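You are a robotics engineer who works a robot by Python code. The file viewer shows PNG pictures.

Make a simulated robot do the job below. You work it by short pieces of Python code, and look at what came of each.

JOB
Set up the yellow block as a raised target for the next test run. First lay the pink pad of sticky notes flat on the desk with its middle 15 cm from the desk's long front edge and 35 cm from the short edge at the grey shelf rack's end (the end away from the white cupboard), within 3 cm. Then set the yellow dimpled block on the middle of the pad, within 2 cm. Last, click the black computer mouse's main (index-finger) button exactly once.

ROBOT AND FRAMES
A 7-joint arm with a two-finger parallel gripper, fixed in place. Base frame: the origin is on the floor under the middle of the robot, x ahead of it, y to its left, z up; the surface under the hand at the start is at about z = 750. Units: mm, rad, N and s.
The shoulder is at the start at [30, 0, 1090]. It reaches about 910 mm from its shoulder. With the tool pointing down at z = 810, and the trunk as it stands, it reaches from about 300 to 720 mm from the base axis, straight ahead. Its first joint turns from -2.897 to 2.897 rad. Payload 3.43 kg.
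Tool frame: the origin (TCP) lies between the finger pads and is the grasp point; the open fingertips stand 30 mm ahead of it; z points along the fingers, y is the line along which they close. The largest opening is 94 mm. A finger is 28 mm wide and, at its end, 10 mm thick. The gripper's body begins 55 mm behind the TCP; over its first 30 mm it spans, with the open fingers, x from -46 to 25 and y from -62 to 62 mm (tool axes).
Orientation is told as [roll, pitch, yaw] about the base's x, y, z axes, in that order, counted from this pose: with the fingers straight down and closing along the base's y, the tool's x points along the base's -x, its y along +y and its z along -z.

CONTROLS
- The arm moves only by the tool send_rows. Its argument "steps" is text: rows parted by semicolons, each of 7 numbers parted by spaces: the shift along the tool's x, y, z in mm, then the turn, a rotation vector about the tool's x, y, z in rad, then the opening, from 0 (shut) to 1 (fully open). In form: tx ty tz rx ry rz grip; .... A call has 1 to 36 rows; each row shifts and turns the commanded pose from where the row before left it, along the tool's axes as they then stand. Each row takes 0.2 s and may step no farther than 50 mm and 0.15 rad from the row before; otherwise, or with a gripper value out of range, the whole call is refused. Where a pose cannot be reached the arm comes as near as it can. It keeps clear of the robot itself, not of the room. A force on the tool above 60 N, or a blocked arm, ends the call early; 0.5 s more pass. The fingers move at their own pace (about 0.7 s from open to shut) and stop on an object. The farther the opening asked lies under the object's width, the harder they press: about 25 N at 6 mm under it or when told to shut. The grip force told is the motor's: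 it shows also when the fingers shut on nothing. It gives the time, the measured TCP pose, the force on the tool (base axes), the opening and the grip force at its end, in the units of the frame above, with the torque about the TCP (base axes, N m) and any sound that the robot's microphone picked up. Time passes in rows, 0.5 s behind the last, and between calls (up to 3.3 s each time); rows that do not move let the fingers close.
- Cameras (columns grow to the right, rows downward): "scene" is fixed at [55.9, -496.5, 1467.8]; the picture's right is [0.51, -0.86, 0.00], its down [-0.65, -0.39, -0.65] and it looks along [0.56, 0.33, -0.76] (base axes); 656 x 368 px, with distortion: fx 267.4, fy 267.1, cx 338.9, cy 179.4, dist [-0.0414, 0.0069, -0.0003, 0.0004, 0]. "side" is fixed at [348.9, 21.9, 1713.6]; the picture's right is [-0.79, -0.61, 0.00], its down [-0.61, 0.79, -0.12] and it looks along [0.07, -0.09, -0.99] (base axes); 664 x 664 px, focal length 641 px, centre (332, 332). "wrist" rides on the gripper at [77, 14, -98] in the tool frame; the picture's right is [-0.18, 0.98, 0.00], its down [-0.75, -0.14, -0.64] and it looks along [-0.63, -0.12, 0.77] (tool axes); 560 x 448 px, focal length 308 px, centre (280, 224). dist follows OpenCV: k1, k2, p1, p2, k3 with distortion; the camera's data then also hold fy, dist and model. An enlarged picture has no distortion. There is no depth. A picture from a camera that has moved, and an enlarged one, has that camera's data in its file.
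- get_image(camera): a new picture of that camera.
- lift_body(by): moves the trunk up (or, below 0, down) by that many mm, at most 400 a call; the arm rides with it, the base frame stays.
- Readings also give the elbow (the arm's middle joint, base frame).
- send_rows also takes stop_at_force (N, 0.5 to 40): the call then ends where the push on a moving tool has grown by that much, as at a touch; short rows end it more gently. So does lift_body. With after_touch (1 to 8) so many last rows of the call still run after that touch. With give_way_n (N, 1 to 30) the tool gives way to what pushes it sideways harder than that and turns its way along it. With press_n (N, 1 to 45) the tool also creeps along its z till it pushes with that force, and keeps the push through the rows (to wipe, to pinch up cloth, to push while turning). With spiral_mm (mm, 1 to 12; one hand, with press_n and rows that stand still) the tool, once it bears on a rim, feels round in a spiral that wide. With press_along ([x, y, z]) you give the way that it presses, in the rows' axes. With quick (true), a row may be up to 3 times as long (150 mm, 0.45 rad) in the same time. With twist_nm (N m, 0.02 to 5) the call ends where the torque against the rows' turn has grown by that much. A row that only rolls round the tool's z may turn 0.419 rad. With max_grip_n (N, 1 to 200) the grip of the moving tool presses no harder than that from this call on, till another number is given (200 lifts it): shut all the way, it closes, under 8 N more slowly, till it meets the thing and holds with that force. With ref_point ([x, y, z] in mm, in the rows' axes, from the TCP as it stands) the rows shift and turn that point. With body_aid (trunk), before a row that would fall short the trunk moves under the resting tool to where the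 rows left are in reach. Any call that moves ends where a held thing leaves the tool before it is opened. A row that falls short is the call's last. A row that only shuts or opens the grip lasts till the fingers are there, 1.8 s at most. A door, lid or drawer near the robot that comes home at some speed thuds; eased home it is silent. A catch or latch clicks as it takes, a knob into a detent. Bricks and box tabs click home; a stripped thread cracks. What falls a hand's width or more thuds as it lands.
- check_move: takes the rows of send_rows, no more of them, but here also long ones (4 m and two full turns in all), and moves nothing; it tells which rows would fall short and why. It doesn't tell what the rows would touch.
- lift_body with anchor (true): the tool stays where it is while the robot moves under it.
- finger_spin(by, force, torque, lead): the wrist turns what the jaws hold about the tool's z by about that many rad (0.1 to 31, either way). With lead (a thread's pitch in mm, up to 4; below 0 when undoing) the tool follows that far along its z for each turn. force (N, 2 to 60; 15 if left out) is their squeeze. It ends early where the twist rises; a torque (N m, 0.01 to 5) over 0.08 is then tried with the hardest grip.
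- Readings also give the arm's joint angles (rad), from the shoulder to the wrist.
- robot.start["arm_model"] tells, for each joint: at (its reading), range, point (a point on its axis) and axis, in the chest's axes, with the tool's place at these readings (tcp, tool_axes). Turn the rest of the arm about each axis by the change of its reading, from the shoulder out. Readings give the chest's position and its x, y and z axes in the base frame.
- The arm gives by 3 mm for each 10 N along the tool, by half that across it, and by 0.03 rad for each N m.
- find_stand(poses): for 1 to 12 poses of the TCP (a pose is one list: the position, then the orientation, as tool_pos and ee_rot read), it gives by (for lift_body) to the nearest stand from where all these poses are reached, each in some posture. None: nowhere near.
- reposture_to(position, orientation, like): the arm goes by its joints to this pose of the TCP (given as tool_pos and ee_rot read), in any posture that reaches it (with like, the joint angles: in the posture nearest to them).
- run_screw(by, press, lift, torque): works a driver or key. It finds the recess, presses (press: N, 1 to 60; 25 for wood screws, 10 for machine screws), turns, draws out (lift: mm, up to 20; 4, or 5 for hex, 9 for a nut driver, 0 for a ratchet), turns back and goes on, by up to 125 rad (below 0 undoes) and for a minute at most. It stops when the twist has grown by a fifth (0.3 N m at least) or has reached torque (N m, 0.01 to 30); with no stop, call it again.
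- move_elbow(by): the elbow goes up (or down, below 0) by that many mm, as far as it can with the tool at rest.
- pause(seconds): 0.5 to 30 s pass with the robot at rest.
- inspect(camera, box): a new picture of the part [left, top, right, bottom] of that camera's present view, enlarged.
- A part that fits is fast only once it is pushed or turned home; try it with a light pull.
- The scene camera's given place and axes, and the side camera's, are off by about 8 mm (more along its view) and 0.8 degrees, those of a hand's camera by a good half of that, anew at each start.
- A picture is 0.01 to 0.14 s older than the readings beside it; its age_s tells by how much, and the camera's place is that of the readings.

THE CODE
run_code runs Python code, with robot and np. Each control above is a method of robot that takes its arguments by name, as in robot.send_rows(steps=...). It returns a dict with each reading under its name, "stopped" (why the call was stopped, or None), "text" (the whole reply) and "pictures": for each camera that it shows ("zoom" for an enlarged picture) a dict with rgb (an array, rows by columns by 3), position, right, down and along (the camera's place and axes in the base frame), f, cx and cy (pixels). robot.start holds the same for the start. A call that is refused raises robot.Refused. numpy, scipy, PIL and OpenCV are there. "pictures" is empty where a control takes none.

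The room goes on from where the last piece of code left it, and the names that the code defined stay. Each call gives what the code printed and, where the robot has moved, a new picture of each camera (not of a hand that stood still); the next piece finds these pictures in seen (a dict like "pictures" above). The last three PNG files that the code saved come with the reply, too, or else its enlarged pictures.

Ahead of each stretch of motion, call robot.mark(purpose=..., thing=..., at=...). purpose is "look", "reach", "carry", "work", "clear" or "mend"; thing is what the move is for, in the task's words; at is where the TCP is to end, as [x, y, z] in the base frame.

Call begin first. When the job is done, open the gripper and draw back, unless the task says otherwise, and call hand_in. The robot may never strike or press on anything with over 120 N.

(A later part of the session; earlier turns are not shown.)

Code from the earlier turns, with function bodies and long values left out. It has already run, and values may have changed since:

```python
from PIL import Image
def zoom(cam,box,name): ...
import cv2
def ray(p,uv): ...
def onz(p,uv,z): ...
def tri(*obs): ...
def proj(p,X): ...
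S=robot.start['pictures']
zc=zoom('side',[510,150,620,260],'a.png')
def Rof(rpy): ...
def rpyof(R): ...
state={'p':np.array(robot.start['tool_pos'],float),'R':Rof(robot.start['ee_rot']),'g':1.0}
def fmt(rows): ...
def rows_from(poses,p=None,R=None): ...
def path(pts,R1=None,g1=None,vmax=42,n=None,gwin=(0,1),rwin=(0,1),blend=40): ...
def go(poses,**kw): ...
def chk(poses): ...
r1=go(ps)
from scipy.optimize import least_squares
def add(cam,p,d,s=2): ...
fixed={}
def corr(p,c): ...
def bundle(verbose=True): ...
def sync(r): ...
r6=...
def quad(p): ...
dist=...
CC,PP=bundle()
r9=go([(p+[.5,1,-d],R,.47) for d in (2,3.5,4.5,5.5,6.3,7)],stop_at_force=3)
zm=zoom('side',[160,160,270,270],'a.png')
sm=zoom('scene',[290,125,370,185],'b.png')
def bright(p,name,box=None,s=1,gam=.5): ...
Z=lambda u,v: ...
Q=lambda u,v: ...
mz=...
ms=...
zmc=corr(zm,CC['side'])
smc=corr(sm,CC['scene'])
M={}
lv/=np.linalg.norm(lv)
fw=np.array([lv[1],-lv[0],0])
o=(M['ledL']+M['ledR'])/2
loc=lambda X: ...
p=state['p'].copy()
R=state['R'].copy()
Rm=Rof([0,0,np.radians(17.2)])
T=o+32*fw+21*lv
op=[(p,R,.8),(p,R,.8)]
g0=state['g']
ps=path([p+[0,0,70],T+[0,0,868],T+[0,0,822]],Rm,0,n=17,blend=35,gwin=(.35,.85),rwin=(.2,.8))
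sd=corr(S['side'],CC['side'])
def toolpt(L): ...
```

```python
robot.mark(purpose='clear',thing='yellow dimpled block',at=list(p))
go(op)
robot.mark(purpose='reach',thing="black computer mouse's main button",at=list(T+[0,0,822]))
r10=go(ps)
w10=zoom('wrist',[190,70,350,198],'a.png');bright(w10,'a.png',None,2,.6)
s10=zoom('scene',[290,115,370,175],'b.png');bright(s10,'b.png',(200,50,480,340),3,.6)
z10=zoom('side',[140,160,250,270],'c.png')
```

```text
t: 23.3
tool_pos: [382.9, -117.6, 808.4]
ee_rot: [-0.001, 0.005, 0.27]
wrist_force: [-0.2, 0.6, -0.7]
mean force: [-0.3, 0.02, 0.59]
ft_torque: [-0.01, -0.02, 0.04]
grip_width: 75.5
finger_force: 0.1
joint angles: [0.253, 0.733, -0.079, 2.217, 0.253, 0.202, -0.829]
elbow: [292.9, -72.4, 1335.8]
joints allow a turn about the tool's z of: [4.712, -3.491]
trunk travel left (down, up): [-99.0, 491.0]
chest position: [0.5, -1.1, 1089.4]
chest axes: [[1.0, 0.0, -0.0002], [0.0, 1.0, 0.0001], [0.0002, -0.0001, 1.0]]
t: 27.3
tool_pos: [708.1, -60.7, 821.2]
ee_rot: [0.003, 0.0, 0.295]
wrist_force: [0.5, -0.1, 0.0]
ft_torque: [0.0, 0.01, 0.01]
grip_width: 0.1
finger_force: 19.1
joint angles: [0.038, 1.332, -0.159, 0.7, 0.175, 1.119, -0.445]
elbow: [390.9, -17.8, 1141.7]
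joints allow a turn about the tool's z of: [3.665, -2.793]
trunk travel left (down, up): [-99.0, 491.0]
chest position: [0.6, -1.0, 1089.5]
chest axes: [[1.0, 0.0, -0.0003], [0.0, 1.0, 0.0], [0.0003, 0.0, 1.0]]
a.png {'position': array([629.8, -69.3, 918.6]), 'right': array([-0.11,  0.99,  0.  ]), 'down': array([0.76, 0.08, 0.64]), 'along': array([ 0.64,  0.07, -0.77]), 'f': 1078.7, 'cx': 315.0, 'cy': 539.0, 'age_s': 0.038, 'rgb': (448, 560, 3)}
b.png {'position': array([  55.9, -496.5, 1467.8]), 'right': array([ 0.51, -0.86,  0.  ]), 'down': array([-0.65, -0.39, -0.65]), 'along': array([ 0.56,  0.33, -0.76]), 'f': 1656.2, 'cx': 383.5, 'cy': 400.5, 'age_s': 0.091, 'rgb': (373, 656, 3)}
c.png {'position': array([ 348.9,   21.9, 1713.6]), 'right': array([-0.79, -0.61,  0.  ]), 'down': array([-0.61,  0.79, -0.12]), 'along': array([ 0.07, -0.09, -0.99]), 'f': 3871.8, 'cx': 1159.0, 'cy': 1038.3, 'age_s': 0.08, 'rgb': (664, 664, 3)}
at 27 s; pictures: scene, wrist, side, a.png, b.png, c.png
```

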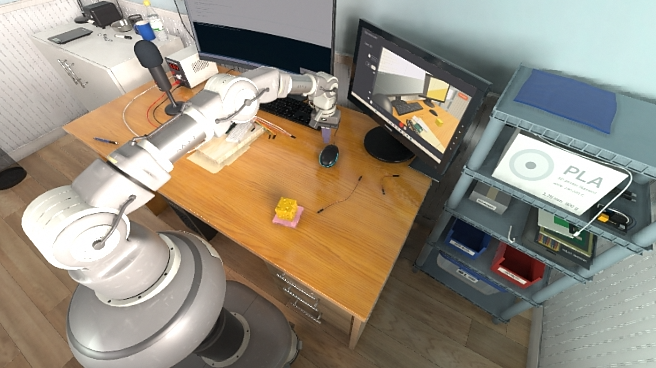

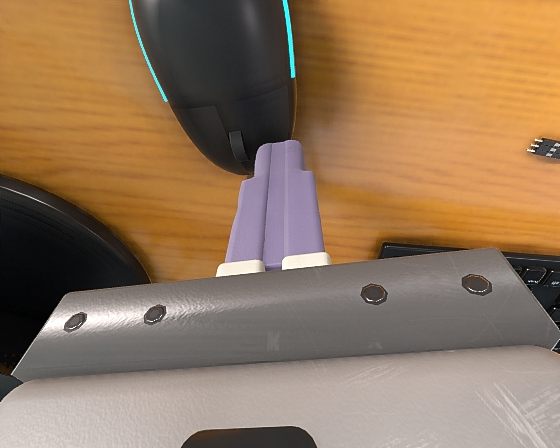

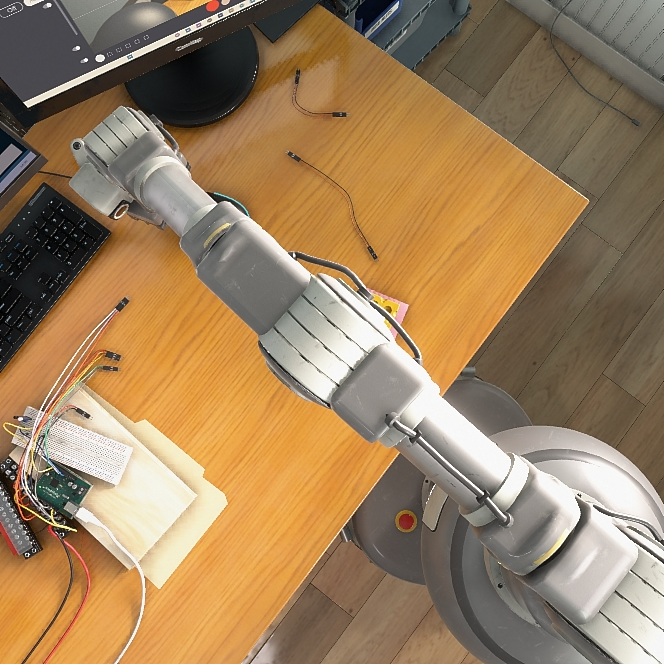

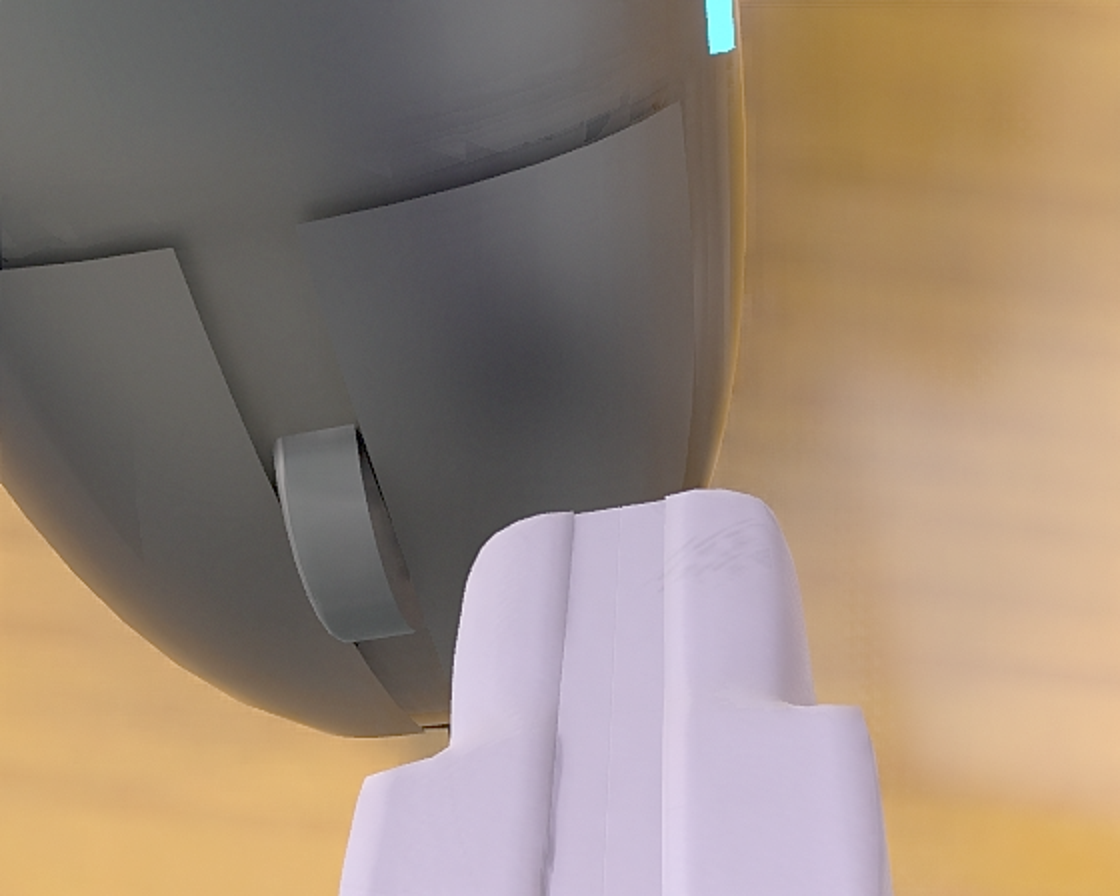

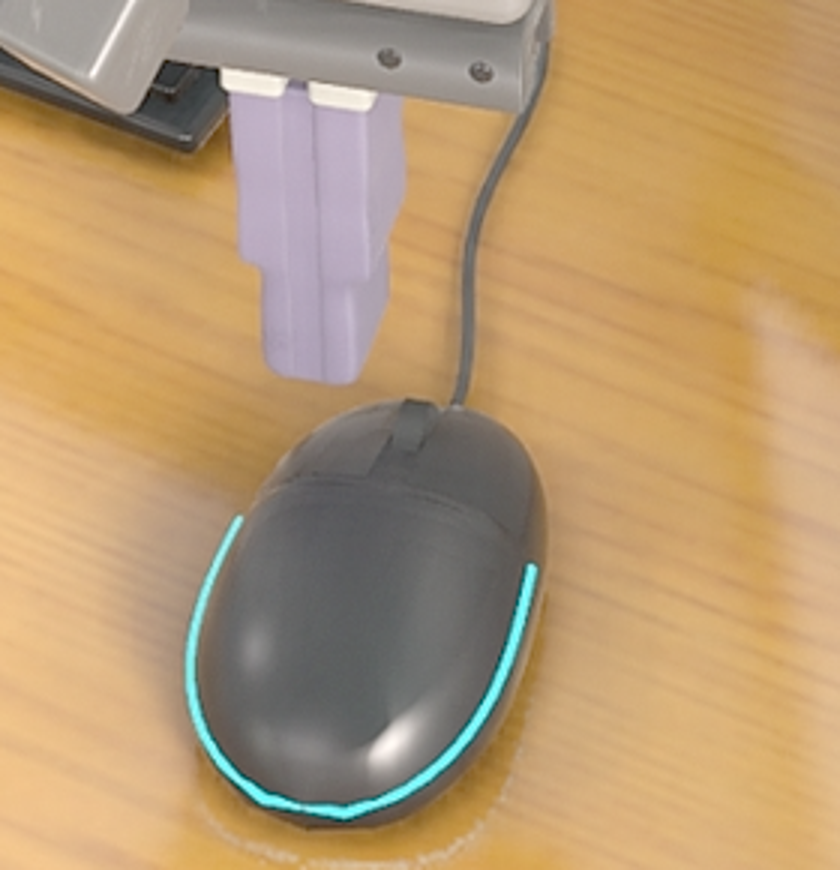

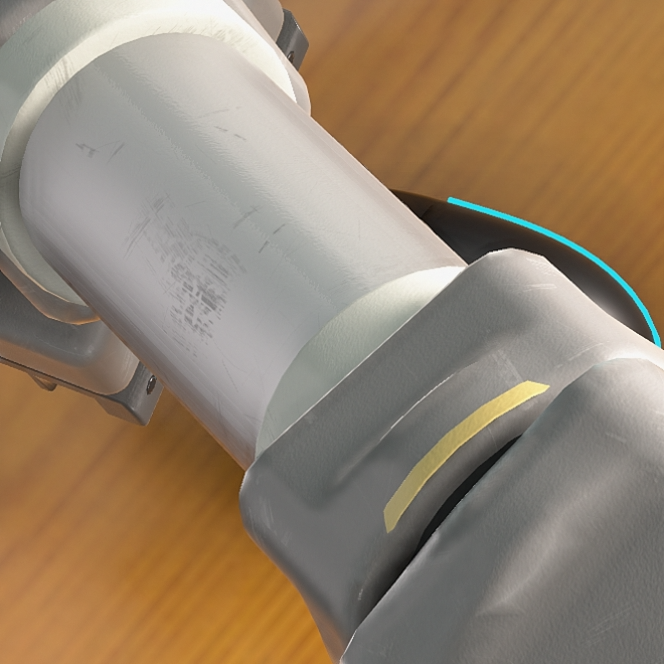

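```python
W10=seen['wrist'];pose10=(np.array(r10['tool_pos']),Rof(r10['ee_rot']))
fixed['ft10']=pose10[0]+pose10[1]@[14,0,30]
H=lambda u,v:(u/2,v/2)
add('wrist',w10,dict(ledL=H(722,51),inL=H(298,224),inR=H(174,249),outL=H(680,103),whL=H(355,425),whR=H(279,437),wfL=H(415,631),ft10=H(620,507)),4)
add('wrist',W10,dict(ledR=(166,101)),5)
add('side',zm,{k:mz[k] for k in ('ledL','ledR','inL','inR','outL','whL','whR')},.8);add('side',zm,dict(wfL=Z(258,348)),.8)
add('scene',sm,{k:ms[k] for k in ('ledL','ledR','inL','inR','whL','whR')},1.5)
add('scene',s10,dict(ft10=(200+307/3,50+379/3)),1)
CC,PP=bundle()
lv=PP['ledL']-PP['ledR'];lv[2]=0;lv/=np.linalg.norm(lv);fw=np.array([lv[1],-lv[0],0]);o=(PP['ledL']+PP['ledR'])/2;o[2]=0
print('heading',np.degrees(np.arctan2(fw[1],fw[0])),o)
for k in ('ledL','ledR','inL','inR','outL','whL','whR','wfL'): print(k,loc(PP[k]))
print('tcp',loc(pose10[0]))
wc=corr(w10,CC['wrist'])
im=cv2.resize((255*(w10['rgb']/255.)**.6).astype(np.uint8),None,fx=2,fy=2)
for dz,col in ((0,(255,0,0)),(16,(0,255,0))):
    pts=np.array([proj(wc,pose10[0]+pose10[1]@[x,y,30+dz])*2 for x,y in ((14,-10),(14,10),(-14,10),(-14,-10))]).astype(np.int32)
    cv2.polylines(im,[pts],True,col,2)
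Image.fromarray(im).save('a.png')
```

```text
[[ -2.8    2.94   5.18   0.04  -3.08  -3.24]
 [  1.16  -5.31  -0.97  -0.05   1.53   4.06]
 [  0.14   5.12   4.29   9.64  -1.9  -21.45]]
A [ 568.85 -344.    754.88] [1.08 0.63 1.69]
B [ 495.28 -364.15  755.52] [0.97 0.74 2.26]
Bb [ 494.72 -363.81  746.86] [1.15 0.75 2.6 ]
C [ 475.13 -290.31  754.5 ] [0.79 0.63 1.77]
Cb [ 475.3  -290.61  744.8 ] [0.79 0.62 1.79]
D [ 548.56 -270.27  755.14] [0.91 0.62 1.49]
b1 [363.12 -29.3  795.83] [0.95 0.78 1.77]
b2 [318.02 -48.73 795.42] [0.93 0.82 2.28]
b3 [298.29  -2.85 796.59] [0.81 0.74 1.95]
b4 [343.97  16.51 796.25] [1.02 0.87 2.05]
inL [682.76 -84.87 782.22] [1.18 0.71 2.77]
inR [685.5  -92.77 781.53] [1.17 0.75 2.67]
k [ 232.44 -470.1   743.47] [1.18 1.52 3.89]
ledL [673.23 -59.55 767.26] [1.04 0.69 2.72]
ledR [ 691.66 -118.63  766.65] [1.14 0.86 2.39]
outL [674.51 -62.16 775.23] [1.99 0.68 6.46]
w [ 433.38 -191.02  747.36] [1.17 1.05 2.11]
w2 [ 611.12 -350.84  748.4 ] [1.33 0.87 2.52]
wfL [714.08 -76.44 773.82] [3.53 0.88 7.26]
whL [697.02 -81.19 778.09] [1.36 0.7  2.84]
whR [699.63 -86.68 775.86] [1.48 0.75 3.08]
rms 0.5477271030838623 [('scene', 'b2', array([-2.33, -0.52])), ('wrist', 'ft10', array([-2.65,  0.02]))]
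heading 17.326846920099463 [682.44 -89.09   0.  ]
ledL [ -0.    30.95 767.26]
ledR [ -0.   -30.95 766.65]
inL [  1.56   3.93 782.22]
inR [  1.82  -4.42 781.53]
outL [  0.45  28.07 775.23]
whL [ 16.27   3.2  778.09]
whR [ 17.12  -2.82 775.86]
wfL [ 33.97   2.65 773.82]
tcp [ 32.95  19.46 821.2 ]
at 27 s; pictures: a.png
```

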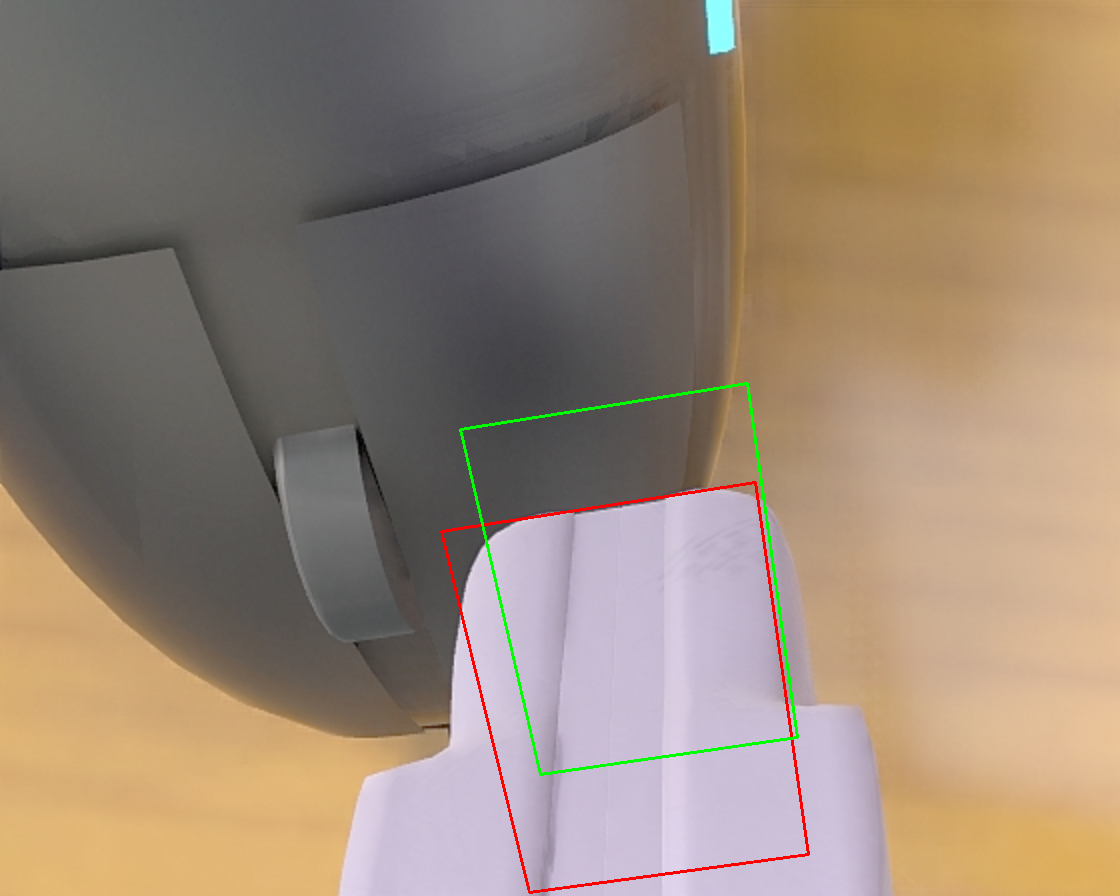

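```python
sync(r10);p=state['p'].copy();R=state['R'].copy()
robot.mark(purpose='work',thing="black computer mouse's main button",at=[p[0],p[1],805])
ds=[4,7,9]+list(range(10,24))
ps=[(p+[0,0,-d],R,0) for d in ds]+[(p+[0,0,-ds[-1]+u],R,0) for u in (8,22)]
r11=go(ps,stop_at_force=3,after_touch=2)
print({k:v for k,v in r11.items() if k not in('pictures','text')})
```

```text
t: 31.3
tool_pos: [708.8, -61.2, 827.3]
ee_rot: [0.003, -0.002, 0.295]
wrist_force: [0.2, -0.4, -0.5]
ft_torque: [-0.01, 0.0, -0.01]
grip_width: 0.1
finger_force: 19.1
joint angles: [0.038, 1.319, -0.155, 0.705, 0.171, 1.126, -0.445]
elbow: [391.2, -19.9, 1144.0]
joints allow a turn about the tool's z of: [3.665, -2.793]
a touch in row 13; it went on from row 18
trunk travel left (down, up): [-99.0, 491.0]
chest position: [0.6, -1.0, 1089.4]
chest axes: [[1.0, 0.0, -0.0003], [0.0, 1.0, 0.0], [0.0003, 0.0, 1.0]]
heard: click
{'stopped': None, 't': 31.3, 'tool_pos': [708.8, -61.2, 827.3], 'ee_rot': [0.003, -0.002, 0.295], 'wrist_force': [0.2, -0.4, -0.5], 'ft_torque': [-0.01, 0.0, -0.01], 'grip_width': 0.1, 'finger_force': 19.1, 'joint angles': [0.038, 1.319, -0.155, 0.705, 0.171, 1.126, -0.445], 'elbow': [391.2, -19.9, 1144.0], "joints allow a turn about the tool's z of": [3.665, -2.793], 'a touch in row 13; it went on from row 18': '', 'trunk travel left (down, up)': [-99.0, 491.0], 'chest position': [0.6, -1.0, 1089.4], 'chest axes': [[1.0, 0.0, -0.0003], [0.0, 1.0, 0.0], [0.0003, 0.0, 1.0]], 'heard': 'click'}
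at 31 s; pictures: scene, wrist, side
```

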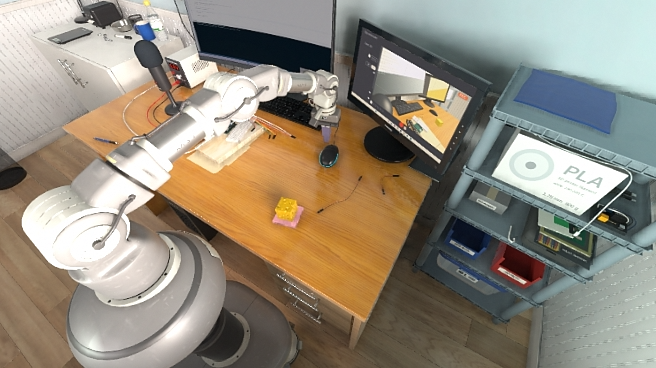

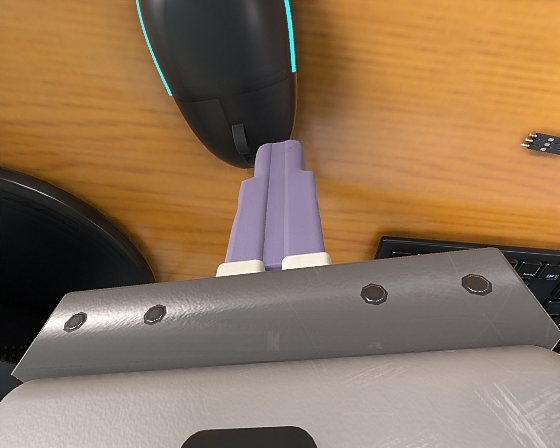

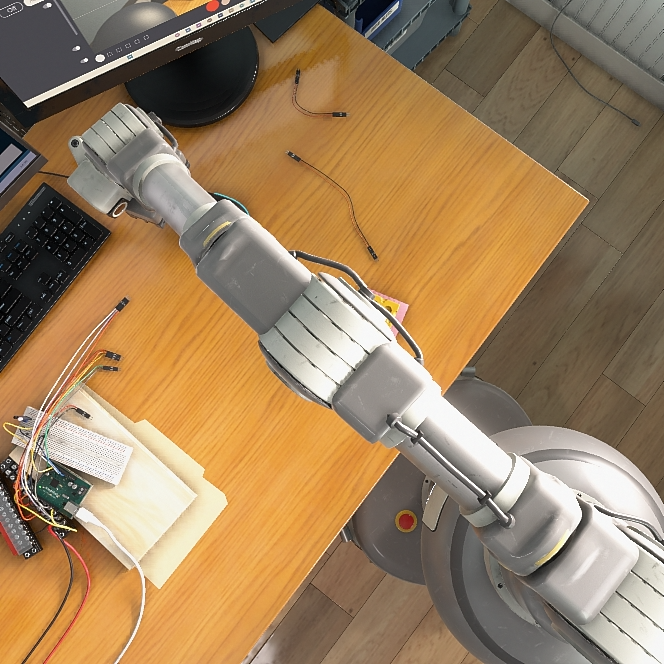

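```python
sync(r11);p=state['p'].copy()
robot.mark(purpose='clear',thing='black computer mouse',at=[540,70,970])
ps=path([p+[-25,0,50],[540,70,970]],None,1.0,n=10,blend=35,gwin=(.15,.8))
r12=go(ps)
zf=zoom('side',[320,262,430,372],'a.png')
sf=zoom('scene',[248,182,328,242],'b.png')
zmf=zoom('side',[160,160,270,270],'c.png')
```

```text
t: 33.7
tool_pos: [539.7, 70.7, 971.7]
ee_rot: [-0.001, 0.005, 0.295]
wrist_force: [0.5, 0.2, 0.0]
ft_torque: [-0.02, -0.02, 0.02]
grip_width: 93.9
finger_force: 0.2
joint angles: [-0.26, 0.607, -0.169, 1.686, 0.126, 0.862, -0.257]
elbow: [263.4, 58.5, 1366.0]
joints allow a turn about the tool's z of: [4.014, -3.665]
trunk travel left (down, up): [-99.0, 491.0]
chest position: [0.6, -1.0, 1089.4]
chest axes: [[1.0, 0.0, -0.0003], [0.0, 1.0, 0.0], [0.0003, 0.0, 1.0]]
a.png {'position': array([ 348.9,   21.9, 1713.6]), 'right': array([-0.79, -0.61,  0.  ]), 'down': array([-0.61,  0.79, -0.12]), 'along': array([ 0.07, -0.09, -0.99]), 'f': 3871.8, 'cx': 72.4, 'cy': 422.5, 'age_s': 0.054, 'rgb': (664, 664, 3)}
b.png {'position': array([  55.9, -496.5, 1467.8]), 'right': array([ 0.51, -0.86,  0.  ]), 'down': array([-0.65, -0.39, -0.65]), 'along': array([ 0.56,  0.33, -0.76]), 'f': 1646.4, 'cx': 643.7, 'cy': -16.0, 'age_s': 0.064, 'rgb': (373, 656, 3)}
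c.png {'position': array([ 348.9,   21.9, 1713.6]), 'right': array([-0.79, -0.61,  0.  ]), 'down': array([-0.61,  0.79, -0.12]), 'along': array([ 0.07, -0.09, -0.99]), 'f': 3871.8, 'cx': 1038.3, 'cy': 1038.3, 'age_s': 0.054, 'rgb': (664, 664, 3)}
at 34 s; pictures: scene, wrist, side, a.png, b.png, c.png
```

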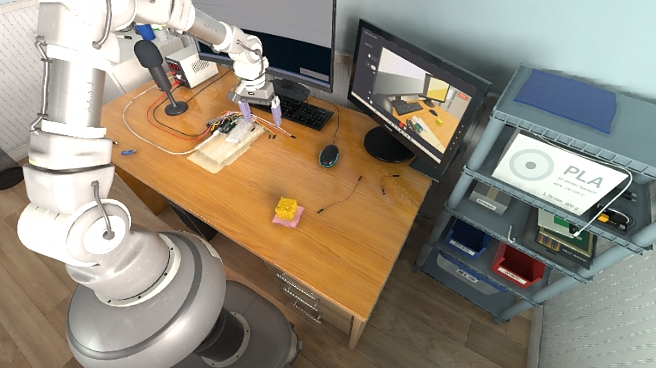

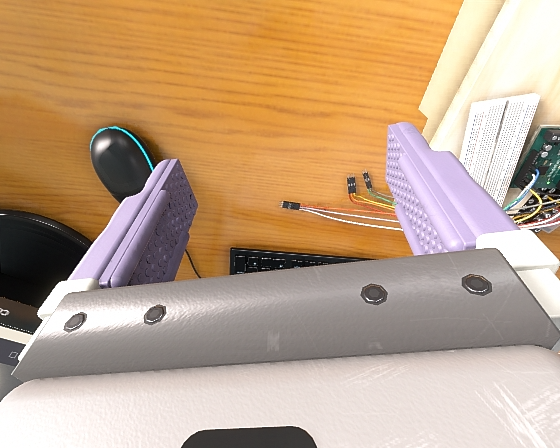

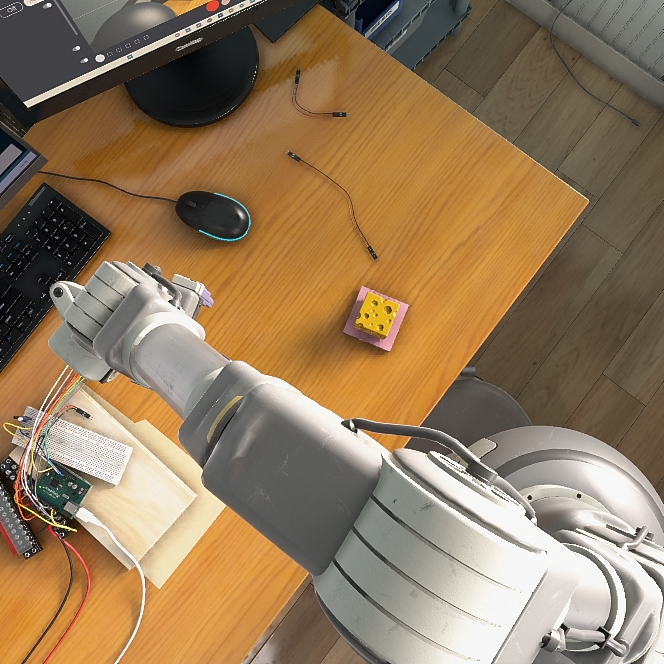

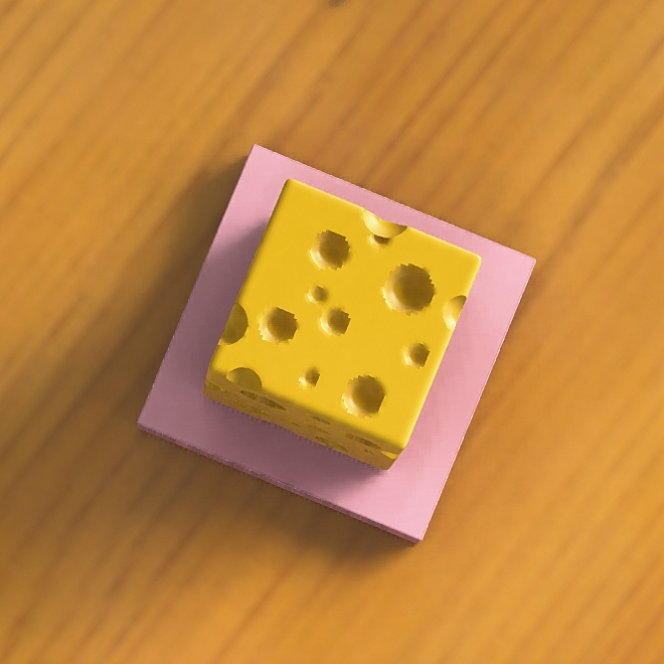

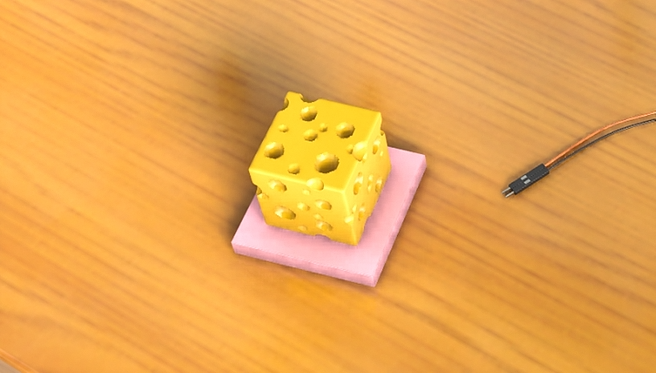

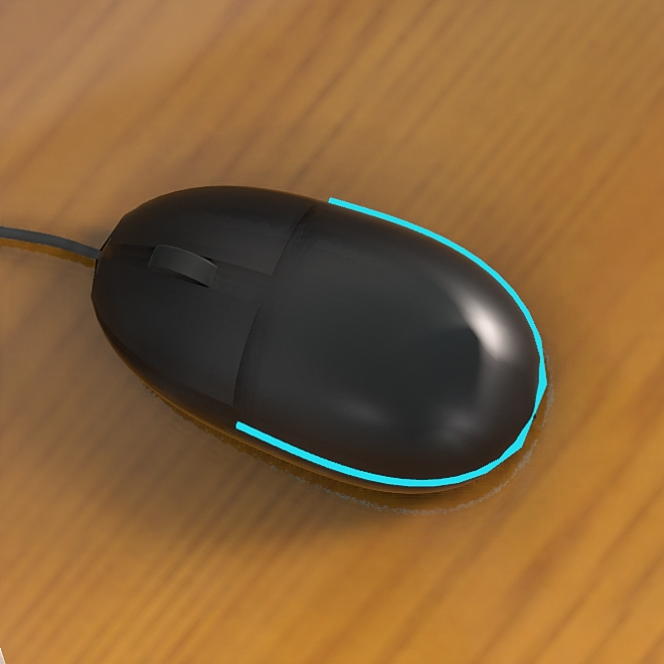

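```python
f=lambda p:corr(p,CC['side'])
pc=np.mean([onz(f(zf),uv,757) for uv in [(254,144),(536,260),(421,540),(138,423)]],0)
bc=np.mean([onz(f(zf),uv,806) for uv in [(287,177),(483,258),(403,453),(207,372)]],0)
k=onz(f(zc),(482,307),747);e1=onz(f(S['side']),(325,553),747);e2=onz(f(S['side']),(320,6),747)
print('front',dist(k,e1,pc),'short',dist(k,e2,pc),'block off',np.linalg.norm((bc-pc)[:2]))
```

```text
front 149.56423208809903 short 349.64553714442553 block off 1.4910870640138583
at 34 s; pictures: none, as the robot has not moved
```

Request:
hand_in()

```text
Handed in.
```

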